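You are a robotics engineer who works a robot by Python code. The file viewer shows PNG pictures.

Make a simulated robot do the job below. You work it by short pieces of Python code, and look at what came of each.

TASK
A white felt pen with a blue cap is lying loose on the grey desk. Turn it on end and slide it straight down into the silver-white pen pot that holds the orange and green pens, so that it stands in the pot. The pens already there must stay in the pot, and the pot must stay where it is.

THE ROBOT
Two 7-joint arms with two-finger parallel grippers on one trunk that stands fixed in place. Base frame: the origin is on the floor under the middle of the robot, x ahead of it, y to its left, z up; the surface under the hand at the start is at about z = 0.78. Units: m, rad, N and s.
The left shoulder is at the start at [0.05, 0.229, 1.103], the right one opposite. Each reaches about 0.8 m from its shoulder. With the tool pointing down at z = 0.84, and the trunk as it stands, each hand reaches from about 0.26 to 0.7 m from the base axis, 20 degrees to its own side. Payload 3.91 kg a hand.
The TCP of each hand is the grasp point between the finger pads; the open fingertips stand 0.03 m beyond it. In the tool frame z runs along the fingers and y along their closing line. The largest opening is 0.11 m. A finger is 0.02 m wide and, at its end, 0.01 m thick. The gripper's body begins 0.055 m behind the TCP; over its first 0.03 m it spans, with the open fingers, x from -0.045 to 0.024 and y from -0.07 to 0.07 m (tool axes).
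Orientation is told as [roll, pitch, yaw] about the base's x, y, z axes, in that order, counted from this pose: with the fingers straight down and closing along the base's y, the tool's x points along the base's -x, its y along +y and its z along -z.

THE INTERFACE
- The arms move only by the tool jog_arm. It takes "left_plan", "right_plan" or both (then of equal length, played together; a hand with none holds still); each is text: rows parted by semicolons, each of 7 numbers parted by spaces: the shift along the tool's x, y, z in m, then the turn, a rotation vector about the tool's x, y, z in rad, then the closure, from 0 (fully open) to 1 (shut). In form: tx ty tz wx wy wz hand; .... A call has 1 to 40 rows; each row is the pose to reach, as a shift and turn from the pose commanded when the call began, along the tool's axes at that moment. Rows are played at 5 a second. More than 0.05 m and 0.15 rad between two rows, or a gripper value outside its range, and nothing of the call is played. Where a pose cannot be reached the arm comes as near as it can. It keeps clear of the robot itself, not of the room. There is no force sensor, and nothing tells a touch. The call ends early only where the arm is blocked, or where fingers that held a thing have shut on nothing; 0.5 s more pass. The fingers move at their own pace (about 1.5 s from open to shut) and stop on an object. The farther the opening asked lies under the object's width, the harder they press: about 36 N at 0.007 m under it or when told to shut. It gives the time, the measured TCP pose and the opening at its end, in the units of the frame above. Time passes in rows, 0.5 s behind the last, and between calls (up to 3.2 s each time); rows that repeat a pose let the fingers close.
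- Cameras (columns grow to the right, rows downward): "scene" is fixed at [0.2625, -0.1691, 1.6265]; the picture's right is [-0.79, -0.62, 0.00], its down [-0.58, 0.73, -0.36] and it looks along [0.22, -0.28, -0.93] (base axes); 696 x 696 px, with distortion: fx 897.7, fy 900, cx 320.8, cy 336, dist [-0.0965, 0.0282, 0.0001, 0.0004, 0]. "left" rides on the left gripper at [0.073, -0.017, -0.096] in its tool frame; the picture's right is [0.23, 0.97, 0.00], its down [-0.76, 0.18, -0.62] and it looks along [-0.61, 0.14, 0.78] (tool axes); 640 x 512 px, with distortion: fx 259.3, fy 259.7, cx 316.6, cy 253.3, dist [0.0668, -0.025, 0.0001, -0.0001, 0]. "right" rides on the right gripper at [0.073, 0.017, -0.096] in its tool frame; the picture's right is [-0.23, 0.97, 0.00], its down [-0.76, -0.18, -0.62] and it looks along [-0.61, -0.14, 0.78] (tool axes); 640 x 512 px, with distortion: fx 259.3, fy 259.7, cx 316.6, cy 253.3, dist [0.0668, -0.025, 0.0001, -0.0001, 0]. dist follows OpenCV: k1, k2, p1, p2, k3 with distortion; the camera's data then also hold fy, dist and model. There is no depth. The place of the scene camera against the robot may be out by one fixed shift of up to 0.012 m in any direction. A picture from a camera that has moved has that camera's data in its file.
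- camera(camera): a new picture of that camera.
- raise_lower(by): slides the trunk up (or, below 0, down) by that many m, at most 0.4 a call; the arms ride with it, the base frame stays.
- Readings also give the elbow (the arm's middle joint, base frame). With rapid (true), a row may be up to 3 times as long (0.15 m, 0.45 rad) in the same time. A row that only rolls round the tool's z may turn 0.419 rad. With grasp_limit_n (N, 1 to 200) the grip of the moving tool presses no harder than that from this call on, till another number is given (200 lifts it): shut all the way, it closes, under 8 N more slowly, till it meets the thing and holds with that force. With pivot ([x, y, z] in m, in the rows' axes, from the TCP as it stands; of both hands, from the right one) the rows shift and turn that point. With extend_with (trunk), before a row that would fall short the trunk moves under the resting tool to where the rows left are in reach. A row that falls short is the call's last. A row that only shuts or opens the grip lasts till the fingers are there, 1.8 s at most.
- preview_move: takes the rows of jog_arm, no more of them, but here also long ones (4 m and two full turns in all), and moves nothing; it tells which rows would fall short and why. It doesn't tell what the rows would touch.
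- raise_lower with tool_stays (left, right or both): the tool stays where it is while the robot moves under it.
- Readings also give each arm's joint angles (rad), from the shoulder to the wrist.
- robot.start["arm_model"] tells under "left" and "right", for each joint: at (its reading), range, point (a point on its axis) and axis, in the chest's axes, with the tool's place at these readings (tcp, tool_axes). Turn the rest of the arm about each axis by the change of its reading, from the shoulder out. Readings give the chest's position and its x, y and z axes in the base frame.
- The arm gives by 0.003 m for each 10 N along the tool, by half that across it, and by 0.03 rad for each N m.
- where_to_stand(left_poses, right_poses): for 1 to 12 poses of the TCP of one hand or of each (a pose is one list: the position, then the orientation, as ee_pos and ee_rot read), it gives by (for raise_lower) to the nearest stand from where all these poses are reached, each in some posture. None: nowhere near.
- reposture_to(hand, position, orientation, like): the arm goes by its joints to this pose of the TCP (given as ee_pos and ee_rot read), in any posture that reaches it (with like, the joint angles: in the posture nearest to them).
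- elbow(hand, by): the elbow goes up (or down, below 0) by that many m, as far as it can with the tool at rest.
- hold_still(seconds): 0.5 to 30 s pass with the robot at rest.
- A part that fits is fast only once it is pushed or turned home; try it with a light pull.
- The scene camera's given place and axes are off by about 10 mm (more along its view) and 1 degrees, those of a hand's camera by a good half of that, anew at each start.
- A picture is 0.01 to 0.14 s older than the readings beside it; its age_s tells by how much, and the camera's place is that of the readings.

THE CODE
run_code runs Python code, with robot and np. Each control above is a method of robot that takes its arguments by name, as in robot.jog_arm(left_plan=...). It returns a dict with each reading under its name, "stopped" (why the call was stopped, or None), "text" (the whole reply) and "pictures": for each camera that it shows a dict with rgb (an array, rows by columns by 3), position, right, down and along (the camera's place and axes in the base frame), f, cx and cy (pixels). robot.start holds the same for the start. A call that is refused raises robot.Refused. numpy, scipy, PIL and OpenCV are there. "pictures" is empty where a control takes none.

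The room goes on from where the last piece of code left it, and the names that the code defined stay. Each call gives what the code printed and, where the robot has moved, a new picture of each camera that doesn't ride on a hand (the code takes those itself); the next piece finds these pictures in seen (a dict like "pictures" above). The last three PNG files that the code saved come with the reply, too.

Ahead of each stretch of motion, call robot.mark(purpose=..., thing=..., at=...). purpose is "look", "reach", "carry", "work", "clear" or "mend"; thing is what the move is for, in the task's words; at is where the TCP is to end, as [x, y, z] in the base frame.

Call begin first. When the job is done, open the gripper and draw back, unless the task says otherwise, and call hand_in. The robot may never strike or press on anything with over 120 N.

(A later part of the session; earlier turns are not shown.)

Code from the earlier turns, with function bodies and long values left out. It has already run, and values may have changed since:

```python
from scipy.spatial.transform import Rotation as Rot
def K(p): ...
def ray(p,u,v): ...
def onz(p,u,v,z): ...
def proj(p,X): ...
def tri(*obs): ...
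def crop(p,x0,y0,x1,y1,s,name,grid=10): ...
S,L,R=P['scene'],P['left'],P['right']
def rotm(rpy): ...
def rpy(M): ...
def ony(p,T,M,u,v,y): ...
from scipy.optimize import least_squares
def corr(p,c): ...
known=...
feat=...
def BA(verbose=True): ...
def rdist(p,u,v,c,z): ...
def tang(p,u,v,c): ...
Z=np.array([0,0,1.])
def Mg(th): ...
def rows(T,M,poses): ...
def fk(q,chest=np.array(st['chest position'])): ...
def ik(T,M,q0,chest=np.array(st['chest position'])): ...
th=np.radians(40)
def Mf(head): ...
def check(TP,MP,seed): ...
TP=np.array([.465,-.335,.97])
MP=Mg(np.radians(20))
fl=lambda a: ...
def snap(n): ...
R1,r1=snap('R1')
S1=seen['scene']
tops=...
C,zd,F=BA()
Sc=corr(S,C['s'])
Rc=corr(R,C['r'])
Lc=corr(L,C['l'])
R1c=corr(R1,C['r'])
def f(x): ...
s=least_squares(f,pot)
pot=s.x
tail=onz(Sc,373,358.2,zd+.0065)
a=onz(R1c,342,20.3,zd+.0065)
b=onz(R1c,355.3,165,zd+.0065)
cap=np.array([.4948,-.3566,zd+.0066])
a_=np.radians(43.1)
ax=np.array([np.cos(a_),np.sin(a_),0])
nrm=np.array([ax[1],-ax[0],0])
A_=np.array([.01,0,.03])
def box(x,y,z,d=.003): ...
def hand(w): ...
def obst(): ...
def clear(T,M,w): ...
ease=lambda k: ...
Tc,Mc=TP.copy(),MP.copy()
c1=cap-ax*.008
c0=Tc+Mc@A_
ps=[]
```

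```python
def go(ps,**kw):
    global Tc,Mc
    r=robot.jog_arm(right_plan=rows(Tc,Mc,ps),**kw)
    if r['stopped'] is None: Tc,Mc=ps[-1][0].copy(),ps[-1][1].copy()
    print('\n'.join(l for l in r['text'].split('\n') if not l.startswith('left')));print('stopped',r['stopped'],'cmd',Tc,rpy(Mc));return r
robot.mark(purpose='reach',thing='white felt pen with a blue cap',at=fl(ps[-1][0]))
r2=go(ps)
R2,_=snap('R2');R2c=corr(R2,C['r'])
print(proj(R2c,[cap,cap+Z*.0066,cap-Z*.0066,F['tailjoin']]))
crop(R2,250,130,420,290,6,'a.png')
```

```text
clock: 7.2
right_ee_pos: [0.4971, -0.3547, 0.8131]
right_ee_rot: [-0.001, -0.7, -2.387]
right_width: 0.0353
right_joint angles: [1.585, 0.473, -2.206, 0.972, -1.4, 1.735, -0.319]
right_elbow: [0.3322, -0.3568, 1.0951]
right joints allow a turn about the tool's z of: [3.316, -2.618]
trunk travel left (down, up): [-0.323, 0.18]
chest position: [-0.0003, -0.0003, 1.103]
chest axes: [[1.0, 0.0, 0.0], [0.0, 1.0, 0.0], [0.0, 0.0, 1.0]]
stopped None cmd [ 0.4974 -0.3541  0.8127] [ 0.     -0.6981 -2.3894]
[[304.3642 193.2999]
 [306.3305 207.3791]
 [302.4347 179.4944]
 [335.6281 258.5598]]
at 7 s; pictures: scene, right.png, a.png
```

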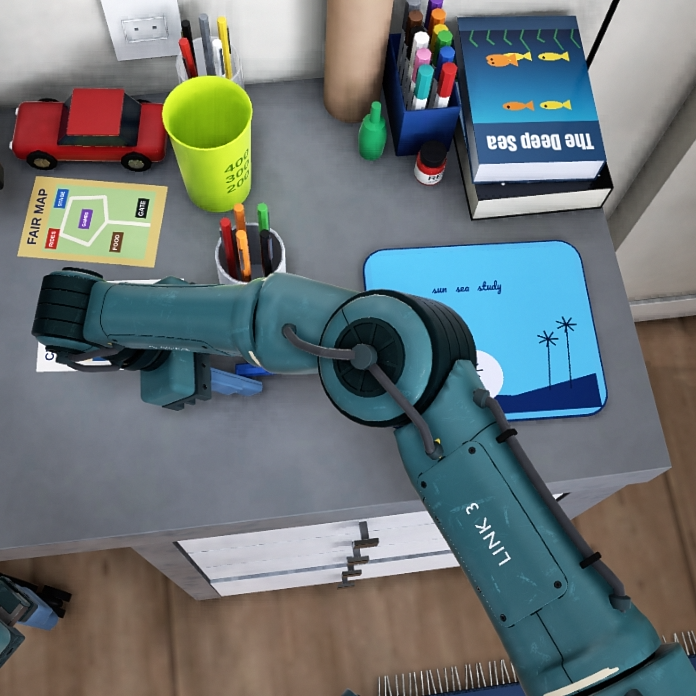

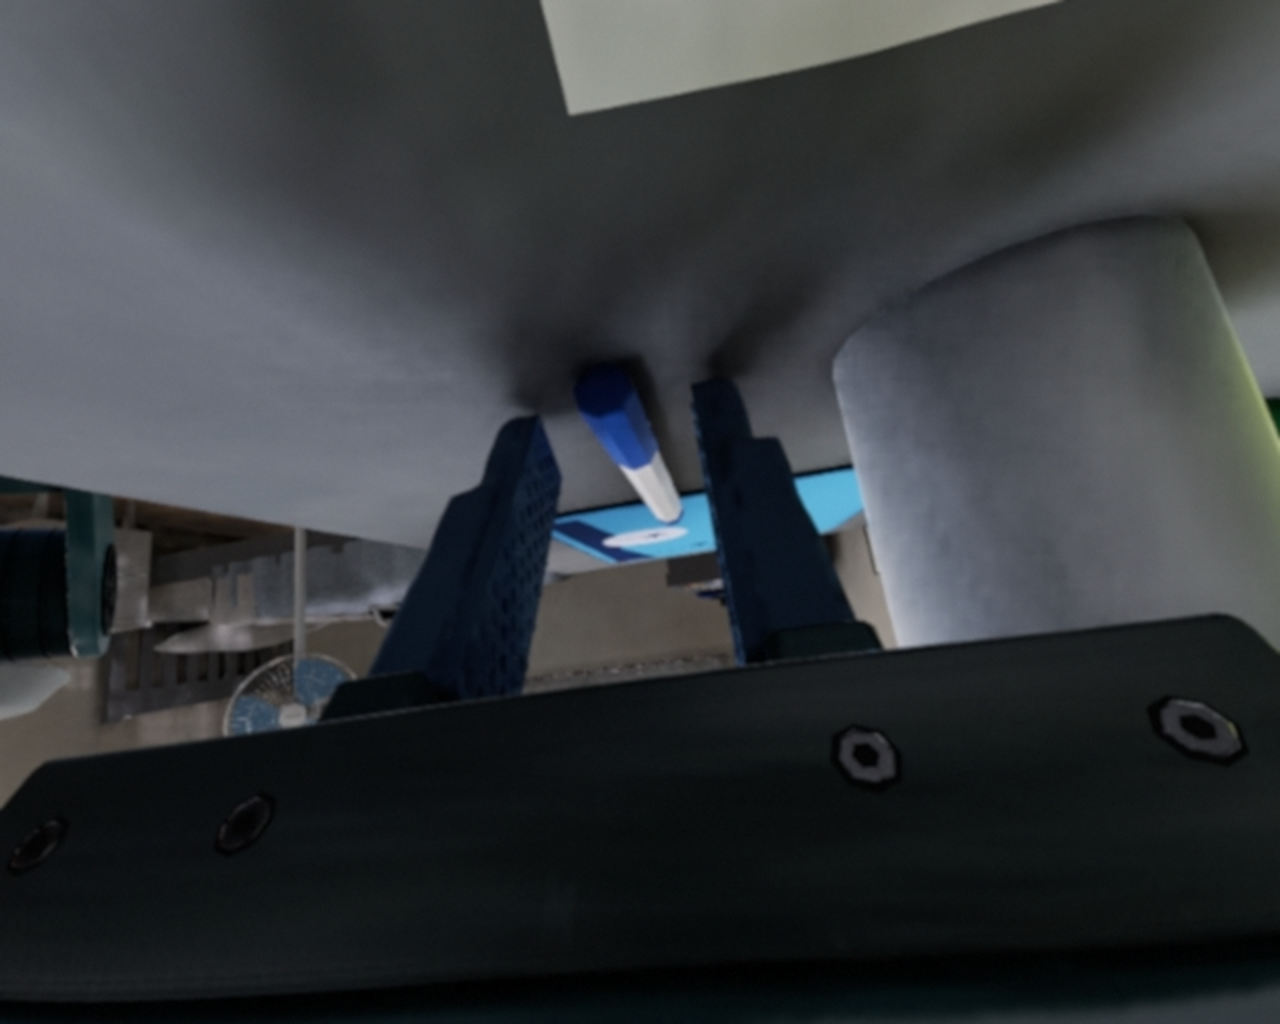

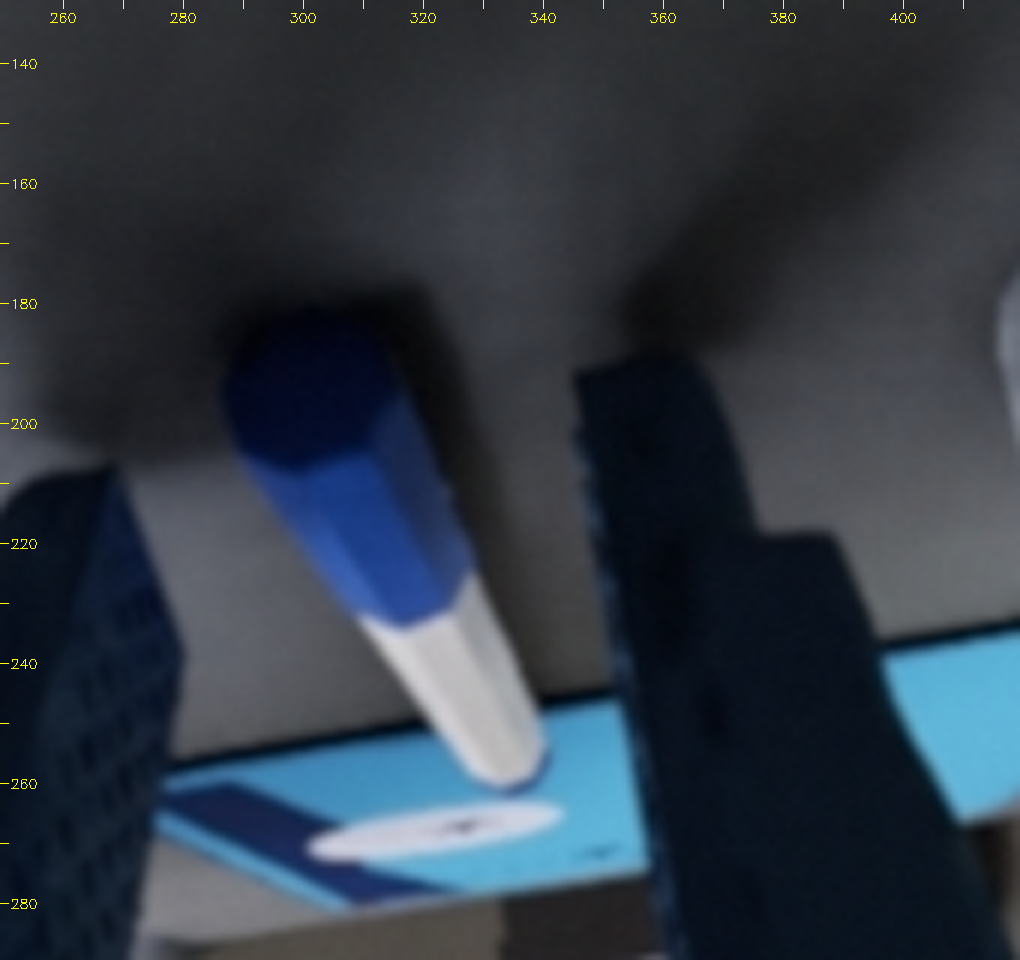

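```python
T2=np.array(r2['right_ee_pos']);M2=rotm(r2['right_ee_rot'])
print('cam in tool',M2.T@(R2['position']-T2),M2.T@R2['along'])
feat['capend'][2]['R2']=(301.3,194.3)
feat['card1'][2]['R2']=(284,57.5)
feat['palm1'][2]['R2']=(326.8,267.3)
feat['palm2'][2]['R2']=(346.5,271.7)
feat['hill1'][2]['R2']=(288,259.7)
feat['tailjoin'][2]['R2']=(334,261)
feat['capjoin'][2]['R2']=(318,234.2)
feat['palm3'][2]['S']=(565.7,324.5)
known+=[('R2',T2+M2@[.01,-.0176,.03],(268.5,207)),('R2',T2+M2@[.01,.0176,.03],(345.2,191.3)),('R2',T2+M2@[-.01,-.0176,.03],(280.7,239))]
C,zd2,F=BA(False)
print(F['capend'],F['tailjoin'],F['card1'])
cA=T2+M2@A_;w=F['capend']-cA;print('corner',cA,'cap rel along/lat/z',w@ax,w@nrm,w[2],'tail lat',(F['tailjoin']-cA)@nrm)
R2c=corr(R2,C['r']);print(proj(R2c,[k[1] for k in known[-3:]]),proj(R2c,[F['capend'],F['card1'],F['palm1']]))
```

```text
cam in tool [ 0.0725  0.0167 -0.0965] [-0.607  -0.1443  0.7815]
{'s': array([ 0.0007, -0.0042, -0.0191,  0.0011,  0.0207,  0.0014]), 'l': array([ 0.0019, -0.0076,  0.0038,  0.0124,  0.0041, -0.0046]), 'r': array([ 0.0025, -0.0018,  0.0171,  0.0034,  0.0042, -0.0099])} desk 0.7784794497816414 0.0005088914430061135 sd r [0.0004 0.0003 0.0005 0.0014 0.0018 0.0022]
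[ 0.4944 -0.3561  0.7858] [ 0.4008 -0.4437  0.794 ] [ 0.541  -0.3256  0.7787]
corner [ 0.4886 -0.3627  0.7837] cap rel along/lat/z 0.008790908565627422 -0.0007908237596199498 0.0020783989077846066 tail lat -0.0008541811845453953
[[271.4011 204.7651]
 [344.2302 189.8217]
 [283.8336 238.2868]] [[301.8208 194.3241]
 [284.046   57.5863]
 [327.0036 267.179 ]]
at 7 s; pictures: none, as the robot has not moved
```

```python
zd=.7788
Tg=Tc-Z*.0038-nrm*.001
robot.mark(purpose='reach',thing='white felt pen with a blue cap',at=fl(Tg))
r3=go([(Tg,Mc,.73),(Tg,Mc,1.0)],grasp_limit_n=28)
R3,_=snap('R3');crop(R3,250,130,420,290,6,'a.png')
```

```text
clock: 8.5
right_ee_pos: [0.4972, -0.3524, 0.8101]
right_ee_rot: [-0.001, -0.698, -2.389]
right_width: 0.0128
right_joint angles: [1.58, 0.471, -2.206, 0.976, -1.401, 1.73, -0.311]
right_elbow: [0.3359, -0.3576, 1.0945]
right joints allow a turn about the tool's z of: [3.316, -2.618]
trunk travel left (down, up): [-0.323, 0.18]
chest position: [-0.0003, -0.0003, 1.103]
chest axes: [[1.0, 0.0, 0.0], [0.0, 1.0, 0.0], [0.0, 0.0, 1.0]]
stopped None cmd [ 0.4968 -0.3534  0.8089] [ 0.     -0.6981 -2.3894]
at 9 s; pictures: scene, right.png, a.png
```

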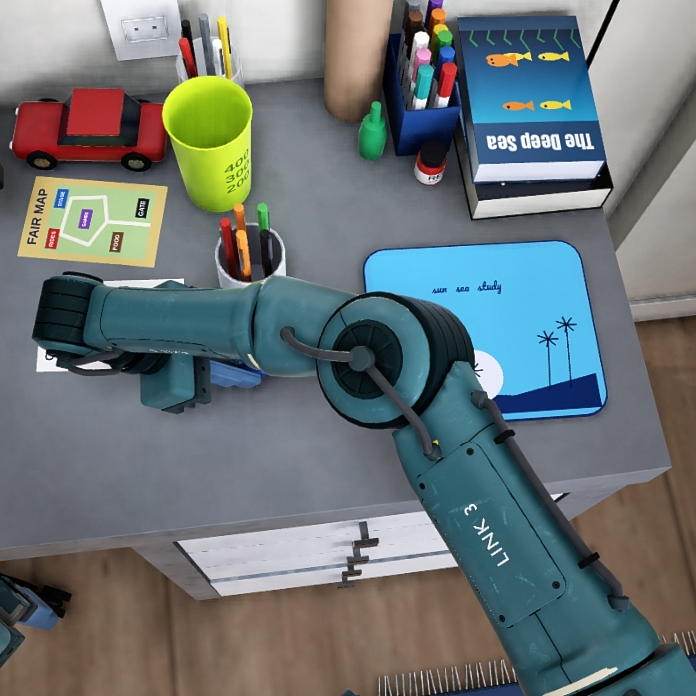

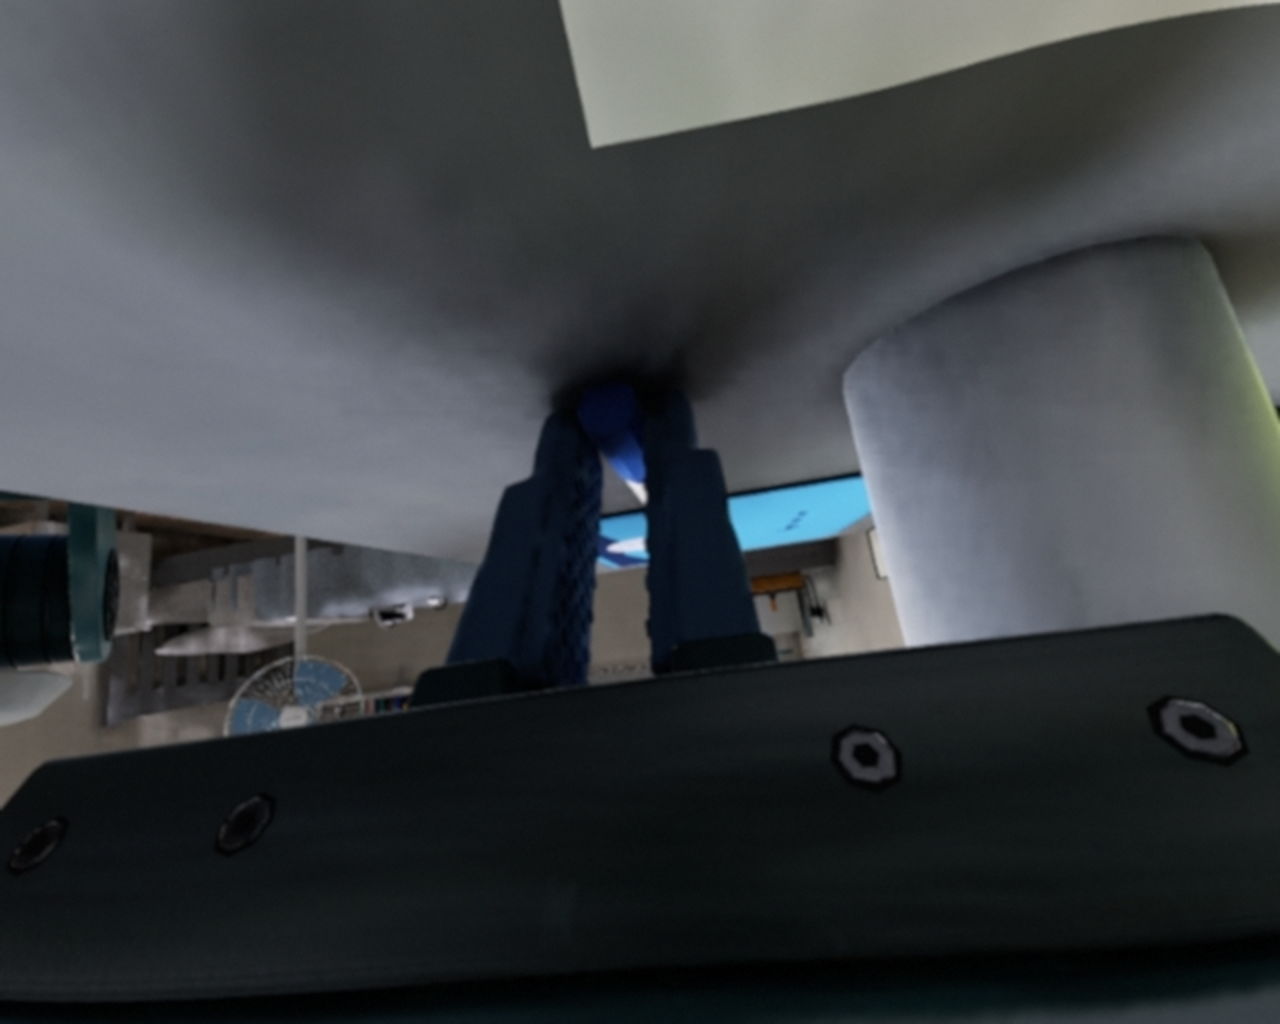

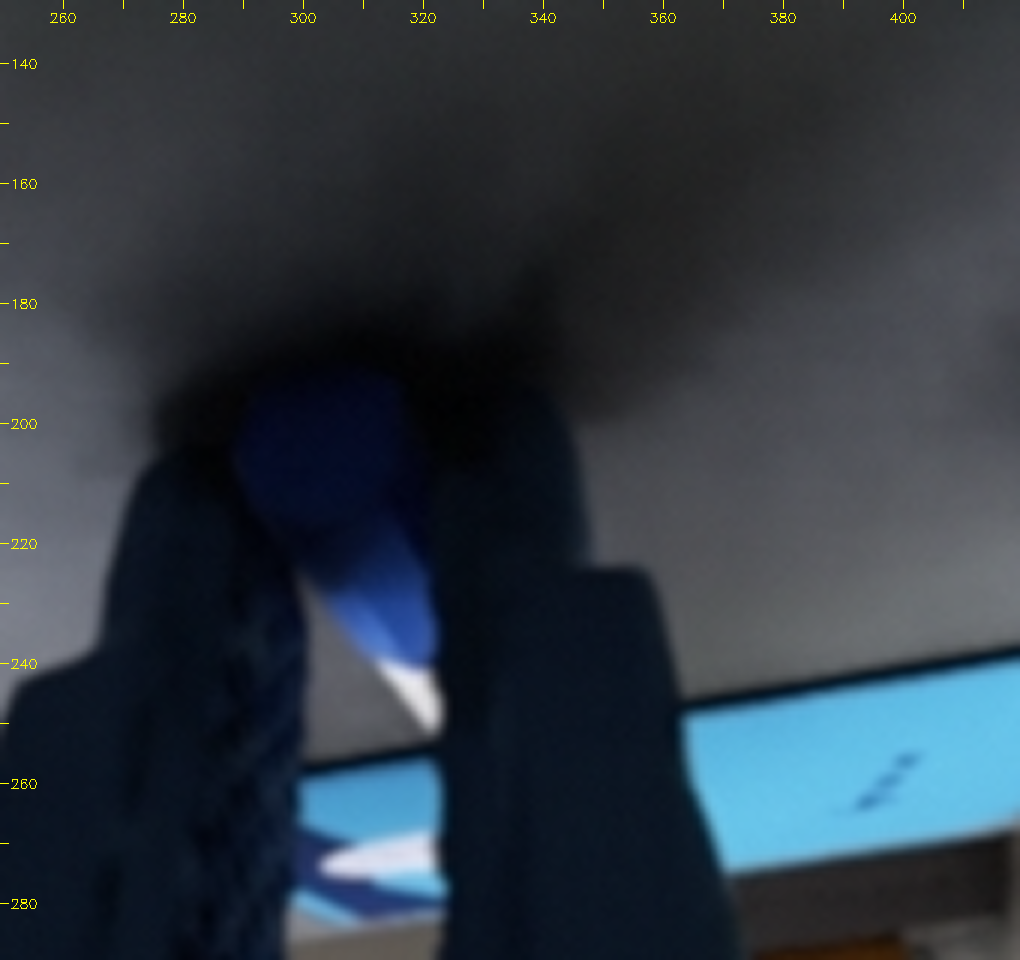

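```python
capT=Mc.T@(F['capend']-Tc);capT[1]=0;axT=Mc.T@ax;tailT=capT-.14*axT;print(capT,tailT)
Sc=corr(S,C['s']);Rc=corr(R,C['r']);Lc=corr(L,C['l']);R1c=corr(R1,C['r'])
pot=least_squares(f,pot).x;print(pot,{n:F[n] for n in tops})
PT=np.array([F[n][:2] for n in tops]);s=least_squares(lambda x:np.linalg.norm(PT-x[:2],axis=1)-x[2],[*pot[:2],.02]);print(s.x,s.fun);ctr=s.x[:2]
for hd in range(-20,81,10):
    MF=Mf(np.radians(hd))
    for h in np.arange(.06,0,-.001):
        T=np.r_[ctr,zd+h]-MF@tailT;c=min(clear(T,MF,.013),clear(T,MF,.02))
        if c[0]<.002:break
    print(hd,round(h+.001,3),c)
```

```text
[0.0122 0.     0.02  ] [-0.0951  0.      0.11  ]
[ 0.5372 -0.4371  0.0339  0.869 ] {'red': array([ 0.5514, -0.4254,  0.9335]), 'or1': array([ 0.5545, -0.4466,  0.9259]), 'green': array([ 0.5349, -0.4574,  0.9341]), 'or2': array([ 0.5294, -0.4215,  0.9424]), 'black': array([ 0.5189, -0.4409,  0.9255])}
[ 0.5376 -0.4385  0.0189] [ 0.0001 -0.0002  0.0001 -0.     -0.0001]
-20 0.048 (0.0012, 'or2')
-10 0.049 (0.001, 'or2')
0 0.049 (0.001, 'or2')
10 0.049 (0.001, 'or2')
20 0.049 (0.001, 'or2')
30 0.047 (0.0017, 'or2')
40 0.043 (0.0017, 'or2')
50 0.039 (0.0014, 'or2')
60 0.036 (0.0011, 'green')
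70 0.035 (0.0014, 'green')
80 0.033 (0.0015, 'or1')
at 9 s; pictures: none, as the robot has not moved
```

```python
MF=Mf(np.radians(60));capH=np.r_[ctr,.965+.14]
cap0=Tc+Mc@capT
def penclear(T,M):
    X=np.array([T+M@(capT+(tailT-capT)*k) for k in np.linspace(0,1,40)]);o=[]
    for n,c,r,z in obst():
        a=np.linalg.norm(X[:,:2]-c,axis=1)-r;b=X[:,2]-z
        o.append((round(float(np.hypot(np.maximum(a,0),np.maximum(b,0)).min())-.007,3),n))
    return min(o)
ps=[];q=np.array(r3['right_joint angles'])
cl=lambda v:min(1,max(0,v))
for k in np.linspace(0,1,25)[1:]:
    e=ease(cl(k/.9));u=ease(cl((k-.15)/.8));v=ease(cl((k-.55)/.45));d=capH-cap0
    M=Rot.from_rotvec(Z*np.radians(60-43.1)*u).as_matrix()@Mg(th-np.pi/2*u)
    c=cap0+Z*d[2]*e+np.r_[d[:2],0]*v-nrm*.015*np.sin(np.pi*cl(k/.65))**2
    T=c-M@capT;ps.append((T,M,1.));q,er=ik(T,M,q)
    print(T,round((T+M@tailT)[2],3),clear(T,M,.013),penclear(T,M),q.round(1),round(er,3))
print(np.abs(M-MF).max())
print(robot.preview_move(right_plan=rows(Tc,Mc,ps))['text'])
```

```text
[ 0.4964 -0.353   0.8109] 0.788 (0.0147, 'pot') (0.048, 'pot') [ 1.6  0.5 -2.2  1.  -1.4  1.7 -0.3] 0.0
[ 0.4952 -0.3517  0.8166] 0.793 (0.0162, 'pot') (0.05, 'pot') [ 1.6  0.5 -2.2  1.  -1.4  1.7 -0.3] 0.0
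[ 0.4935 -0.3499  0.8257] 0.803 (0.0218, 'pot') (0.053, 'pot') [ 1.6  0.5 -2.2  1.  -1.4  1.8 -0.3] 0.0
[ 0.4914 -0.3477  0.8377] 0.814 (0.0313, 'pot') (0.056, 'pot') [ 1.7  0.5 -2.2  1.1 -1.4  1.8 -0.3] 0.0
[ 0.489  -0.3459  0.8524] 0.826 (0.0344, 'red') (0.058, 'pot') [ 1.7  0.5 -2.2  1.1 -1.4  1.8 -0.3] 0.0
[ 0.4866 -0.3449  0.8693] 0.837 (0.0332, 'or2') (0.061, 'pot') [ 1.7  0.6 -2.2  1.2 -1.4  1.8 -0.2] 0.0
[ 0.4846 -0.3448  0.888 ] 0.846 (0.0304, 'or2') (0.062, 'pot') [ 1.8  0.6 -2.2  1.3 -1.4  1.8 -0.2] 0.0
[ 0.483  -0.3458  0.9081] 0.856 (0.036, 'or2') (0.062, 'pot') [ 1.9  0.7 -2.1  1.4 -1.4  1.7 -0.2] 0.0
[ 0.4821 -0.348   0.929 ] 0.864 (0.0504, 'or2') (0.065, 'pot') [ 1.9  0.8 -2.1  1.4 -1.4  1.7 -0.2] 0.0
[ 0.4818 -0.3512  0.9503] 0.872 (0.0558, 'or2') (0.069, 'pot') [ 2.   0.8 -2.1  1.5 -1.4  1.7 -0.3] 0.0
[ 0.4821 -0.3551  0.9717] 0.88 (0.058, 'or2') (0.067, 'or2') [ 2.   0.9 -2.   1.5 -1.4  1.7 -0.3] 0.0
[ 0.4826 -0.3594  0.9926] 0.888 (0.0584, 'or2') (0.064, 'or2') [ 2.   1.  -2.   1.6 -1.3  1.6 -0.4] 0.0
[ 0.4832 -0.3635  1.0127] 0.897 (0.0649, 'or2') (0.062, 'or2') [ 2.1  1.1 -1.9  1.6 -1.3  1.6 -0.4] 0.0
[ 0.4843 -0.3684  1.0317] 0.906 (0.075, 'or2') (0.06, 'or2') [ 2.1  1.1 -1.9  1.6 -1.3  1.5 -0.5] 0.0
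[ 0.4869 -0.376   1.0492] 0.916 (0.0857, 'or2') (0.054, 'black') [ 2.1  1.2 -1.9  1.5 -1.2  1.5 -0.6] 0.0
[ 0.4904 -0.3854  1.065 ] 0.926 (0.0968, 'or2') (0.044, 'black') [ 2.1  1.2 -1.8  1.5 -1.1  1.5 -0.7] 0.0
[ 0.4951 -0.3964  1.0788] 0.936 (0.1078, 'or2') (0.034, 'black') [ 2.1  1.2 -1.8  1.4 -1.1  1.5 -0.7] 0.0
[ 0.5006 -0.4085  1.0904] 0.946 (0.1183, 'or2') (0.024, 'or2') [ 2.1  1.2 -1.8  1.4 -1.   1.4 -0.8] 0.0
[ 0.5066 -0.4207  1.0994] 0.954 (0.1278, 'or2') (0.014, 'or2') [ 2.   1.3 -1.8  1.3 -0.9  1.4 -0.9] 0.0
[ 0.5124 -0.4324  1.1056] 0.961 (0.1349, 'or2') (0.012, 'or2') [ 2.   1.2 -1.7  1.2 -0.9  1.5 -1. ] 0.0
[ 0.5178 -0.4427  1.1087] 0.964 (0.1388, 'or2') (0.015, 'or2') [ 2.   1.2 -1.7  1.1 -0.8  1.5 -1.1] 0.0
[ 0.5221 -0.451   1.1087] 0.965 (0.1395, 'or2') (0.016, 'or2') [ 2.   1.2 -1.7  1.1 -0.8  1.5 -1.1] 0.0
[ 0.525  -0.4565  1.1085] 0.965 (0.1396, 'or2') (0.018, 'or2') [ 2.   1.2 -1.7  1.  -0.8  1.5 -1.1] 0.0
[ 0.526  -0.4585  1.1085] 0.965 (0.1397, 'or2') (0.02, 'or2') [ 2.   1.2 -1.7  1.  -0.8  1.5 -1.2] 0.0
2.220446049250313e-16
every row is in reach
at 9 s; pictures: scene
```

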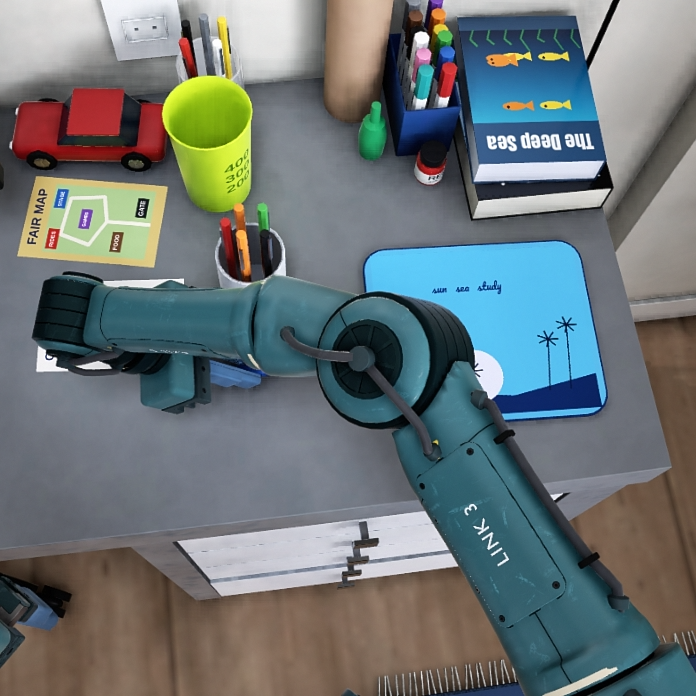

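```python
capH=np.r_[ctr,.968+.14];ps=[]
for k in np.linspace(0,1,23)[1:]:
    e=ease(cl(k/.87));u=ease(cl((k-.15)/.8));v=ease(cl((k-.55)/.45));d=capH-cap0
    M=Mg(th-np.pi/2*u)
    c=cap0+Z*d[2]*e+np.r_[d[:2],0]*v-nrm*.012*np.sin(np.pi*cl(k/.65))**2
    ps.append((c-M@capT,M,1.))
print(min(clear(T,M,.013) for T,M,g in ps),min(penclear(T,M) for T,M,g in ps))
pv=robot.preview_move(right_plan=rows(Tc,Mc,ps))['text'];print(pv)
assert 'every row' in pv
robot.mark(purpose='carry',thing='white felt pen with a blue cap',at=fl(ps[-1][0]))
r4=go(ps)
R4,_=snap('R4')
L4=robot.camera(camera='left')['pictures']['left']
S4=robot.camera(camera='scene')['pictures']['scene']
crop(S4,160,40,360,300,4,'a.png')
T4=np.array(r4['right_ee_pos']);M4=rotm(r4['right_ee_rot'])
print(proj(Sc,[T4+M4@capT,T4+M4@tailT]))
```

```text
(0.0147, 'pot') (0.019, 'or2')
every row is in reach
clock: 13.2
right_ee_pos: [0.521, -0.4541, 1.112]
right_ee_rot: [0.004, 0.868, -2.39]
right_width: 0.0128
right_joint angles: [2.065, 1.347, -1.758, 1.335, -0.942, 1.237, -0.773]
right_elbow: [0.1323, -0.5273, 1.1404]
right joints allow a turn about the tool's z of: [3.84, -2.269]
trunk travel left (down, up): [-0.323, 0.18]
chest position: [-0.0003, -0.0003, 1.1031]
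chest axes: [[1.0, 0.0, 0.0], [0.0, 1.0, 0.0], [0.0, 0.0, 1.0]]
stopped None cmd [ 0.5207 -0.4543  1.1115] [-0.      0.8727 -2.3894]
[[231.6562 102.6245]
 [244.1237 199.4499]]
at 13 s; pictures: scene, right.png, a.png
```

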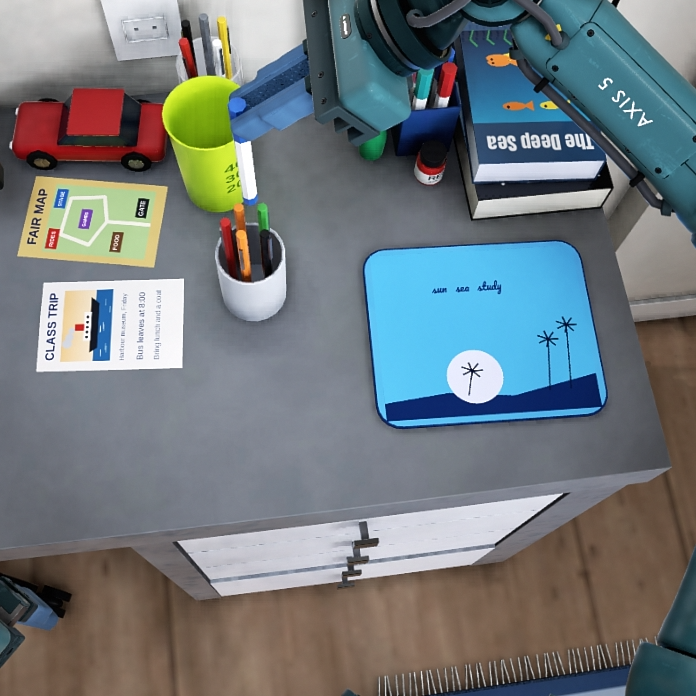

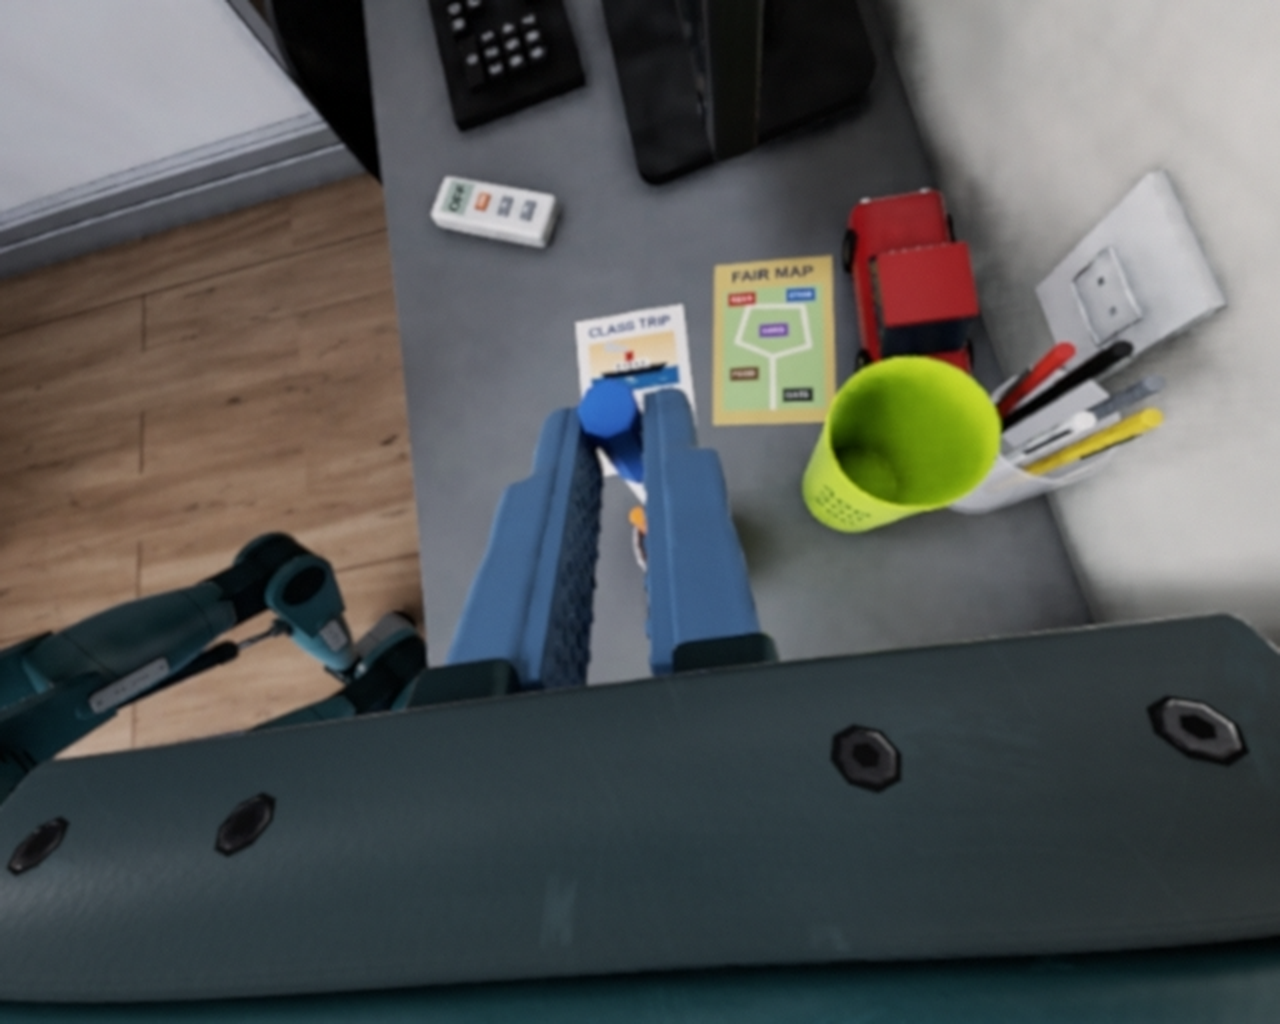

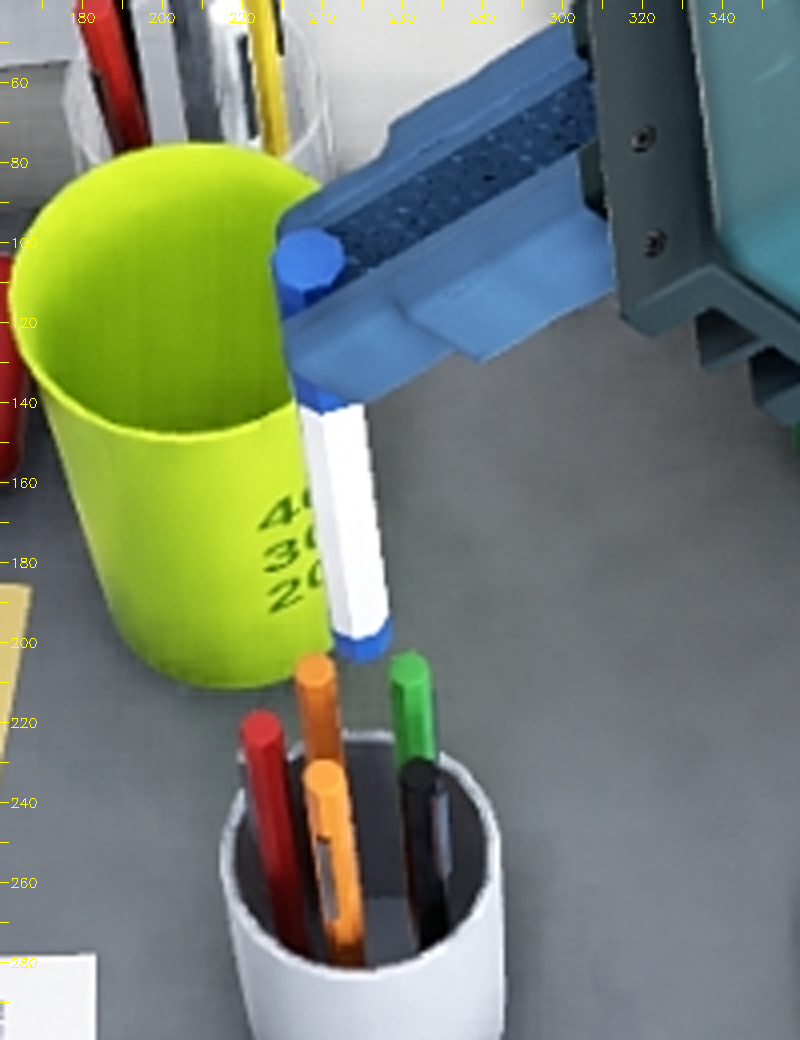

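```python
crop(R4,275,115,435,300,6,'a.png')
crop(S4,215,80,285,245,7,'b.png')
R4c=corr(R4,C['r']);print(proj(R4c,[F[n] for n in('or2','card3','map1','map2','gate','games')]),proj(R4c,T4+M4@capT))
print(M4.T@(R4['position']-T4),M4.T@R4['along'])
print(fk(np.array(r4['right_joint angles']))[0],fk(np.array(r3['right_joint angles']))[0],fk(np.array(r2['right_joint angles']))[0])
```

```text
[[320.7042 261.2655]
 [288.3329 163.2308]
 [356.494  214.5082]
 [418.0978 212.5609]
 [398.8432 199.4005]
 [386.8712 166.9149]] [[306.0851 206.0129]]
[ 0.0727  0.0158 -0.0953] [-0.6048 -0.1406  0.7838]
[ 0.5204 -0.4533  1.1114] [ 0.4963 -0.3525  0.8097] [ 0.4973 -0.3543  0.8128]
at 13 s; pictures: a.png, b.png
```

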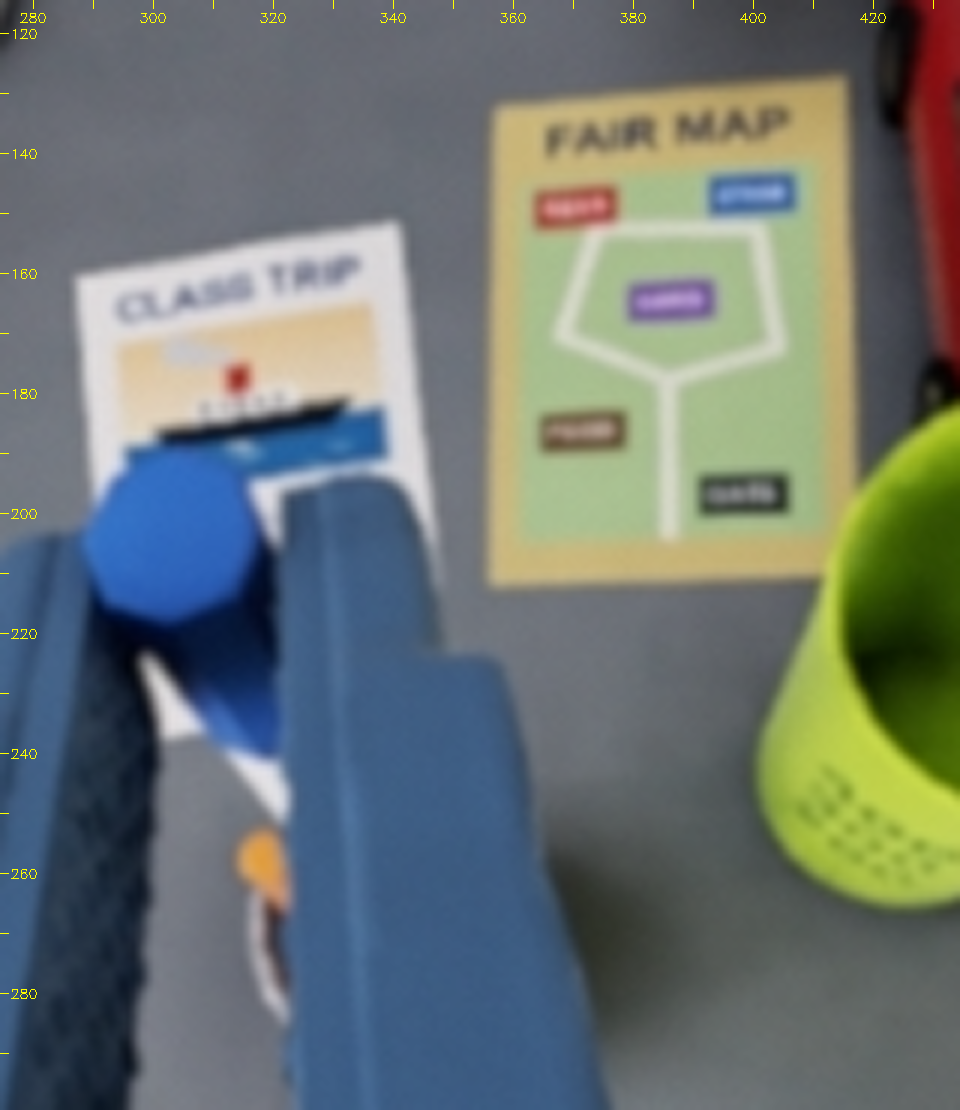

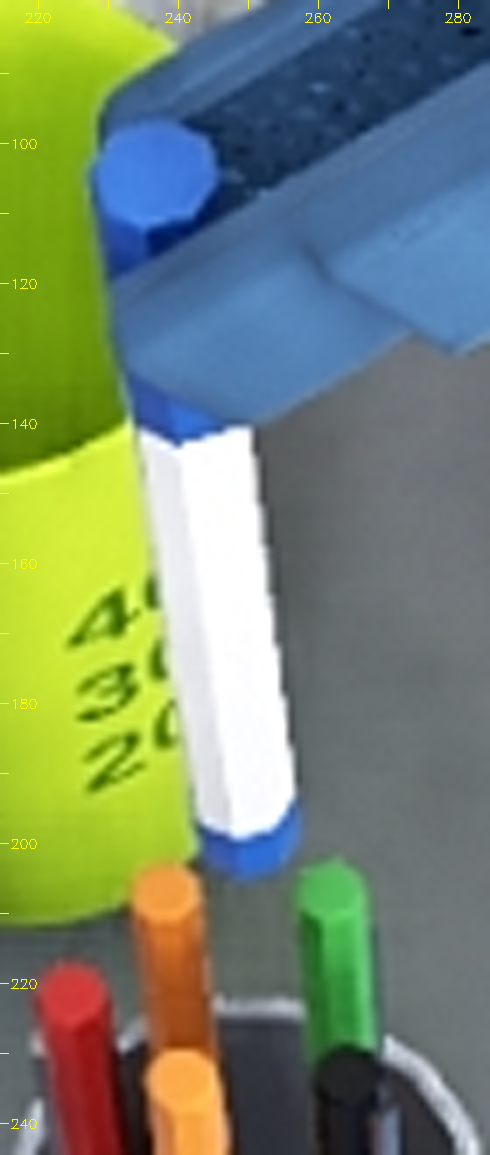

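```python
for n,uv in dict(card3=(287,160.3),map1=(355.7,212.3),gate=(398.3,196.7),games=(386.3,164.5),or2=(318.8,257.5),sea1=(339,190.5)).items():feat[n][2]['R4']=uv
feat['card4']=(.0005,.5,{'S':(43.3,282.3),'R4':(341,151.3)})
feat['map3']=(.0005,.5,{'S':(16.7,256),'R4':(357,131.8)})
feat['map4']=(.0005,.5,{'S':(35.7,175.7),'R4':(415.5,126.8)})
feat['captop']=(None,.7,{'S':(236.6,104.4),'R4':(303,203.5)})
known+=[('S',T4+M4@capT,(236.6,104.4))]
C,zd2,F=BA(False)
Sc=corr(S,C['s']);Rc=corr(R,C['r']);Lc=corr(L,C['l']);R1c=corr(R1,C['r']);R4c=corr(R4,C['r'])
pot=least_squares(f,pot).x;print(pot,{n:F[n] for n in tops})
PT=np.array([F[n][:2] for n in tops]);s=least_squares(lambda x:np.linalg.norm(PT-x[:2],axis=1)-x[2],[*pot[:2],.02]);ctr=s.x[:2];print('ring',s.x)
print('cap',F['captop'],T4+M4@capT,proj(Sc,T4+M4@capT),proj(R4c,[F['or2'],F['card3']]))
tl=onz(Sc,249.8,198.7,F['captop'][2]-.14);print('tail',tl)
for nm,X in(('cap',F['captop']),('tail',tl)):
    w=np.r_[ctr,0]-X;print(nm,'to centre along/lat',w@ax,w@nrm)
```

```text
{'s': array([-0.0032, -0.0018, -0.0243,  0.0045,  0.023 , -0.002 ]), 'l': array([ 0.0016, -0.008 ,  0.0037,  0.0095,  0.0063, -0.0084]), 'r': array([ 0.0022, -0.002 ,  0.0156, -0.0004,  0.007 , -0.0139])} desk 0.7798303878273323 0.0004137254834003229 sd r [0.0003 0.0003 0.0004 0.0009 0.001  0.0018]
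[ 0.5387 -0.4361  0.0339  0.8702] {'red': array([ 0.5524, -0.4233,  0.935 ]), 'or1': array([ 0.5556, -0.4447,  0.9273]), 'green': array([ 0.5362, -0.4556,  0.9354]), 'or2': array([ 0.5308, -0.4191,  0.9442]), 'black': array([ 0.5203, -0.439 ,  0.9272])}
ring [ 0.5388 -0.4365  0.019 ]
cap [ 0.5375 -0.4373  1.11  ] [ 0.5379 -0.4384  1.1084] [[236.4726 104.1243]] [[318.8254 257.8322]
 [287.3738 160.6495]]
tail [ 0.5366 -0.441   0.97  ]
cap to centre along/lat 0.001482827235185028 0.0003069772001128364
tail to centre along/lat 0.004690557654152954 -0.001805633090015569
at 13 s; pictures: none, as the robot has not moved
```

```python
zd=.7795
capT=Mc.T@(np.array([.5375,-.4380,1.109])-Tc);tailT=Mc.T@(np.array([.5365,-.4405,.969])-Tc);print(capT,tailT)
capT[1]=tailT[1]=0
axT=(capT-tailT)/np.linalg.norm(capT-tailT);fix=np.cross(Mc@axT,Z);print(np.degrees(fix))
M43=Rot.from_rotvec(fix).as_matrix()@Mc
for dh in(0,17,27):
    MF=Rot.from_rotvec(Z*np.radians(dh)).as_matrix()@M43
    for off in([0,0],[.002,0],[.002,.001],[.001,-.002]):
        for h in np.arange(.055,0,-.001):
            T=np.r_[ctr+off,zd+h]-MF@tailT;c=min(clear(T,MF,.013),clear(T,MF,.02))
            if c[0]<.0025:break
        print(dh,off,round(h+.001,3),c)
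```

```text
[ 0.0131 -0.0004  0.0196] [-0.0957  0.0007  0.1077]
[ 0.6817 -0.7285  0.    ]
0 [0, 0] 0.044 (0.002, 'or2')
0 [0.002, 0] 0.046 (0.002, 'or2')
0 [0.002, 0.001] 0.047 (0.0021, 'or2')
0 [0.001, -0.002] 0.044 (0.0024, 'or2')
17 [0, 0] 0.039 (0.0023, 'green')
17 [0.002, 0] 0.039 (0.0019, 'or2')
17 [0.002, 0.001] 0.04 (0.0019, 'or2')
17 [0.001, -0.002] 0.04 (0.0023, 'green')
27 [0, 0] 0.038 (0.0023, 'green')
27 [0.002, 0] 0.036 (0.002, 'green')
27 [0.002, 0.001] 0.037 (0.0021, 'or2')
27 [0.001, -0.002] 0.038 (0.002, 'green')
at 13 s; pictures: none, as the robot has not moved
```

```python
t0=Tc+Mc@tailT;t1=np.r_[ctr+[.001,0],zd+.038];ps=[]
for k in np.linspace(0,1,16)[1:]:
    e=ease(k);v=ease(cl(k/.2));u=ease(cl((k-.1)/.75));d=t1-t0
    M=Rot.from_rotvec(Z*np.radians(20)*u).as_matrix()@Rot.from_rotvec(fix*v).as_matrix()@Mc
    t=t0+Z*d[2]*e+np.r_[d[:2],0]*v;ps.append((t-M@tailT,M,1.))
print(min(clear(T,M,.013) for T,M,g in ps))
pv=robot.preview_move(right_plan=rows(Tc,Mc,ps))['text'];print(pv)
assert 'every row' in pv
robot.mark(purpose='carry',thing='white felt pen into the silver-white pen pot',at=fl(ps[-1][0]))
r5=go(ps)
R5,_=snap('R5')
S5=robot.camera(camera='scene')['pictures']['scene']
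crop(S5,190,150,340,330,6,'a.png')
```

```text
(0.0027, 'green')
every row is in reach
clock: 16.5
right_ee_pos: [0.5294, -0.4581, 0.9595]
right_ee_rot: [-0.002, 0.893, -2.038]
right_width: 0.0128
right_joint angles: [1.679, 1.225, -1.831, 1.047, -0.564, 1.281, -1.487]
right_elbow: [0.1741, -0.5133, 1.1113]
right joints allow a turn about the tool's z of: [4.538, -1.571]
trunk travel left (down, up): [-0.323, 0.18]
chest position: [-0.0002, -0.0003, 1.1031]
chest axes: [[1.0, 0.0, -0.0001], [0.0, 1.0, 0.0], [0.0001, 0.0, 1.0]]
stopped None cmd [ 0.5292 -0.4574  0.9596] [ 0.      0.8901 -2.0403]
at 17 s; pictures: scene, right.png, a.png
```

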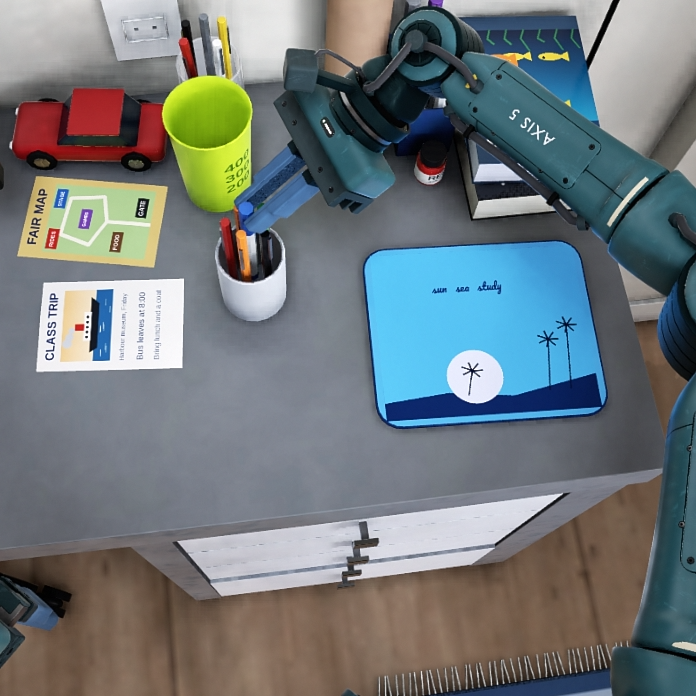

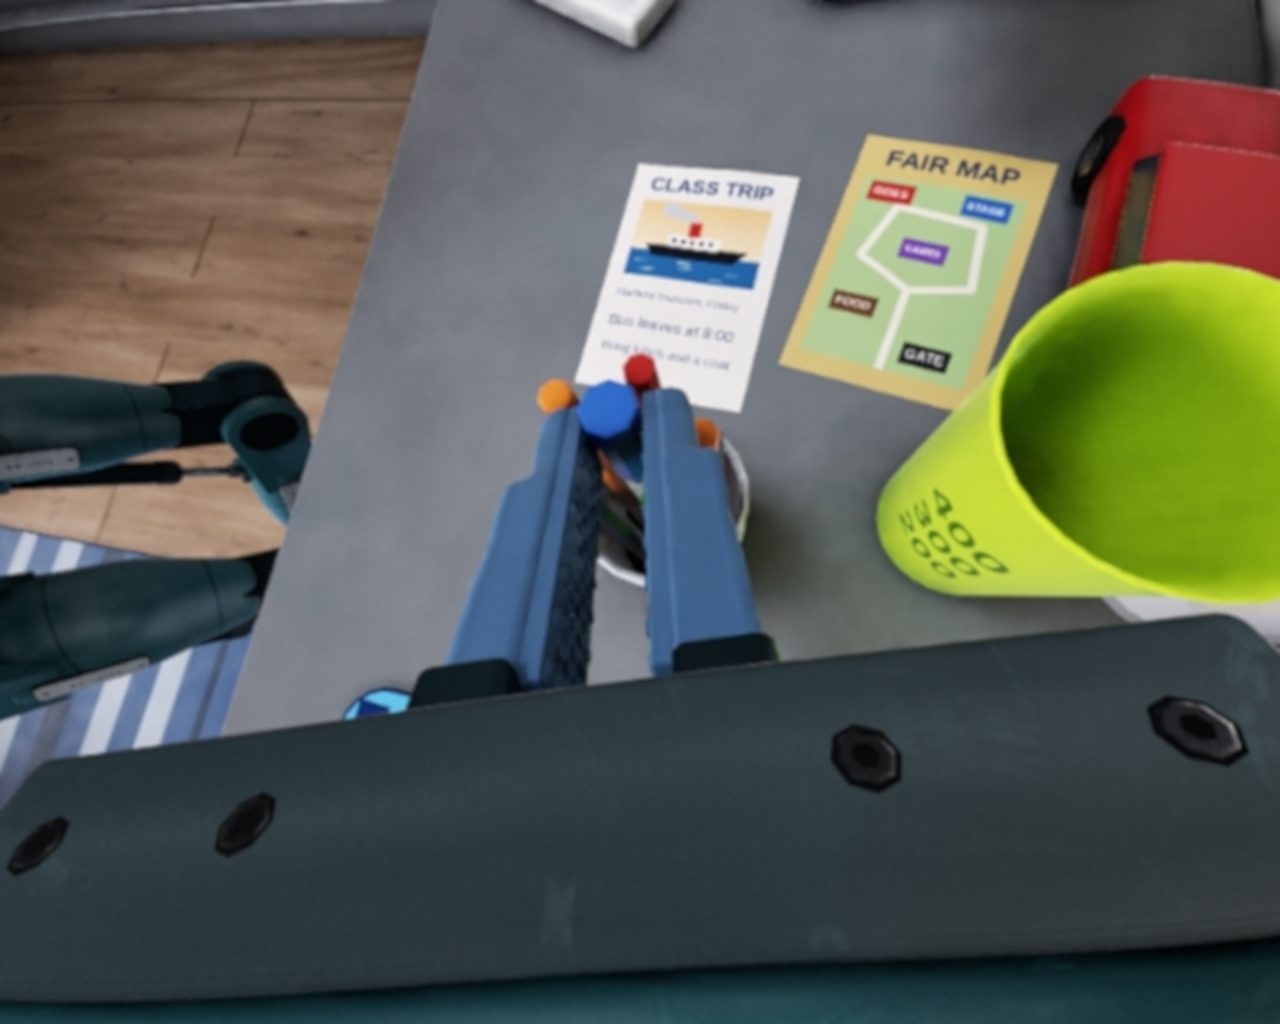

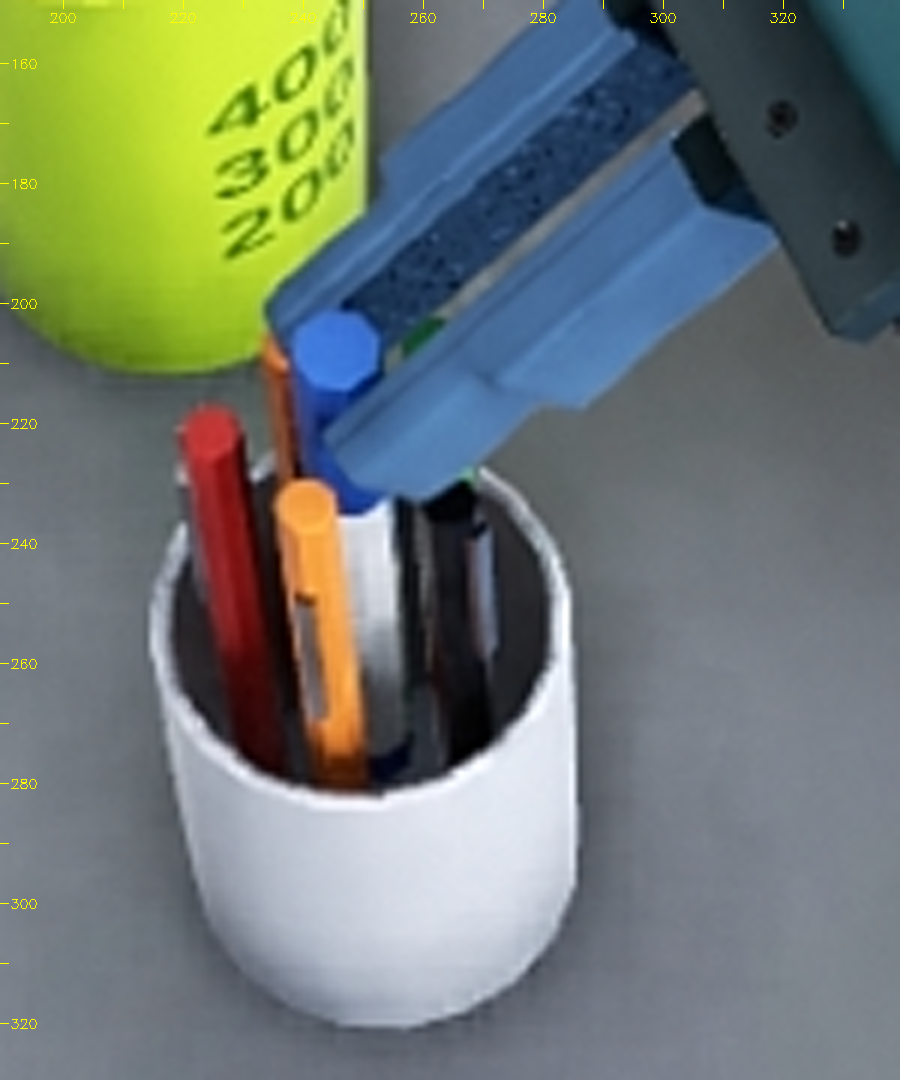

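```python
hd=Mc[:,2].copy();hd[2]=0;hd/=np.linalg.norm(hd)
ps=[(Tc,Mc,.82),(Tc+Z*.002,Mc,.8)]
for k in np.linspace(0,1,8)[1:]:
    e=ease(k);ps.append((Tc+Z*(.002+.085*e)+(-ax*.045-nrm*.03)*e**1.5,Mc,.8*(1-ease(cl(k/.85)))))
print([clear(T,M,.11*(1-g)) for T,M,g in ps])
pv=robot.preview_move(right_plan=rows(Tc,Mc,ps))['text'];print(pv)
assert 'every row' in pv
robot.mark(purpose='clear',thing='white felt pen in the silver-white pen pot',at=fl(ps[-1][0]))
r6=go(ps)
R6,r=snap('R6')
S6=robot.camera(camera='scene')['pictures']['scene']
crop(S6,190,150,340,330,6,'a.png')
```

```text
[(0.003, 'or2'), (0.0042, 'or2'), (0.0075, 'or2'), (0.0193, 'or2'), (0.0353, 'green'), (0.0528, 'green'), (0.0691, 'green'), (0.0812, 'green'), (0.086, 'green')]
every row is in reach
clock: 19.0
right_ee_pos: [0.4732, -0.4661, 1.0478]
right_ee_rot: [0.0, 0.889, -2.041]
right_width: 0.1099
right_joint angles: [1.887, 1.403, -1.74, 1.246, -0.724, 1.433, -1.257]
right_elbow: [0.1205, -0.5302, 1.1218]
right joints allow a turn about the tool's z of: [4.363, -1.745]
trunk travel left (down, up): [-0.323, 0.18]
chest position: [-0.0003, -0.0003, 1.1031]
chest axes: [[1.0, 0.0, 0.0], [0.0, 1.0, 0.0], [0.0, 0.0, 1.0]]
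stopped None cmd [ 0.4758 -0.4662  1.0466] [ 0.      0.8901 -2.0403]
at 19 s; pictures: scene, right.png, a.png
```

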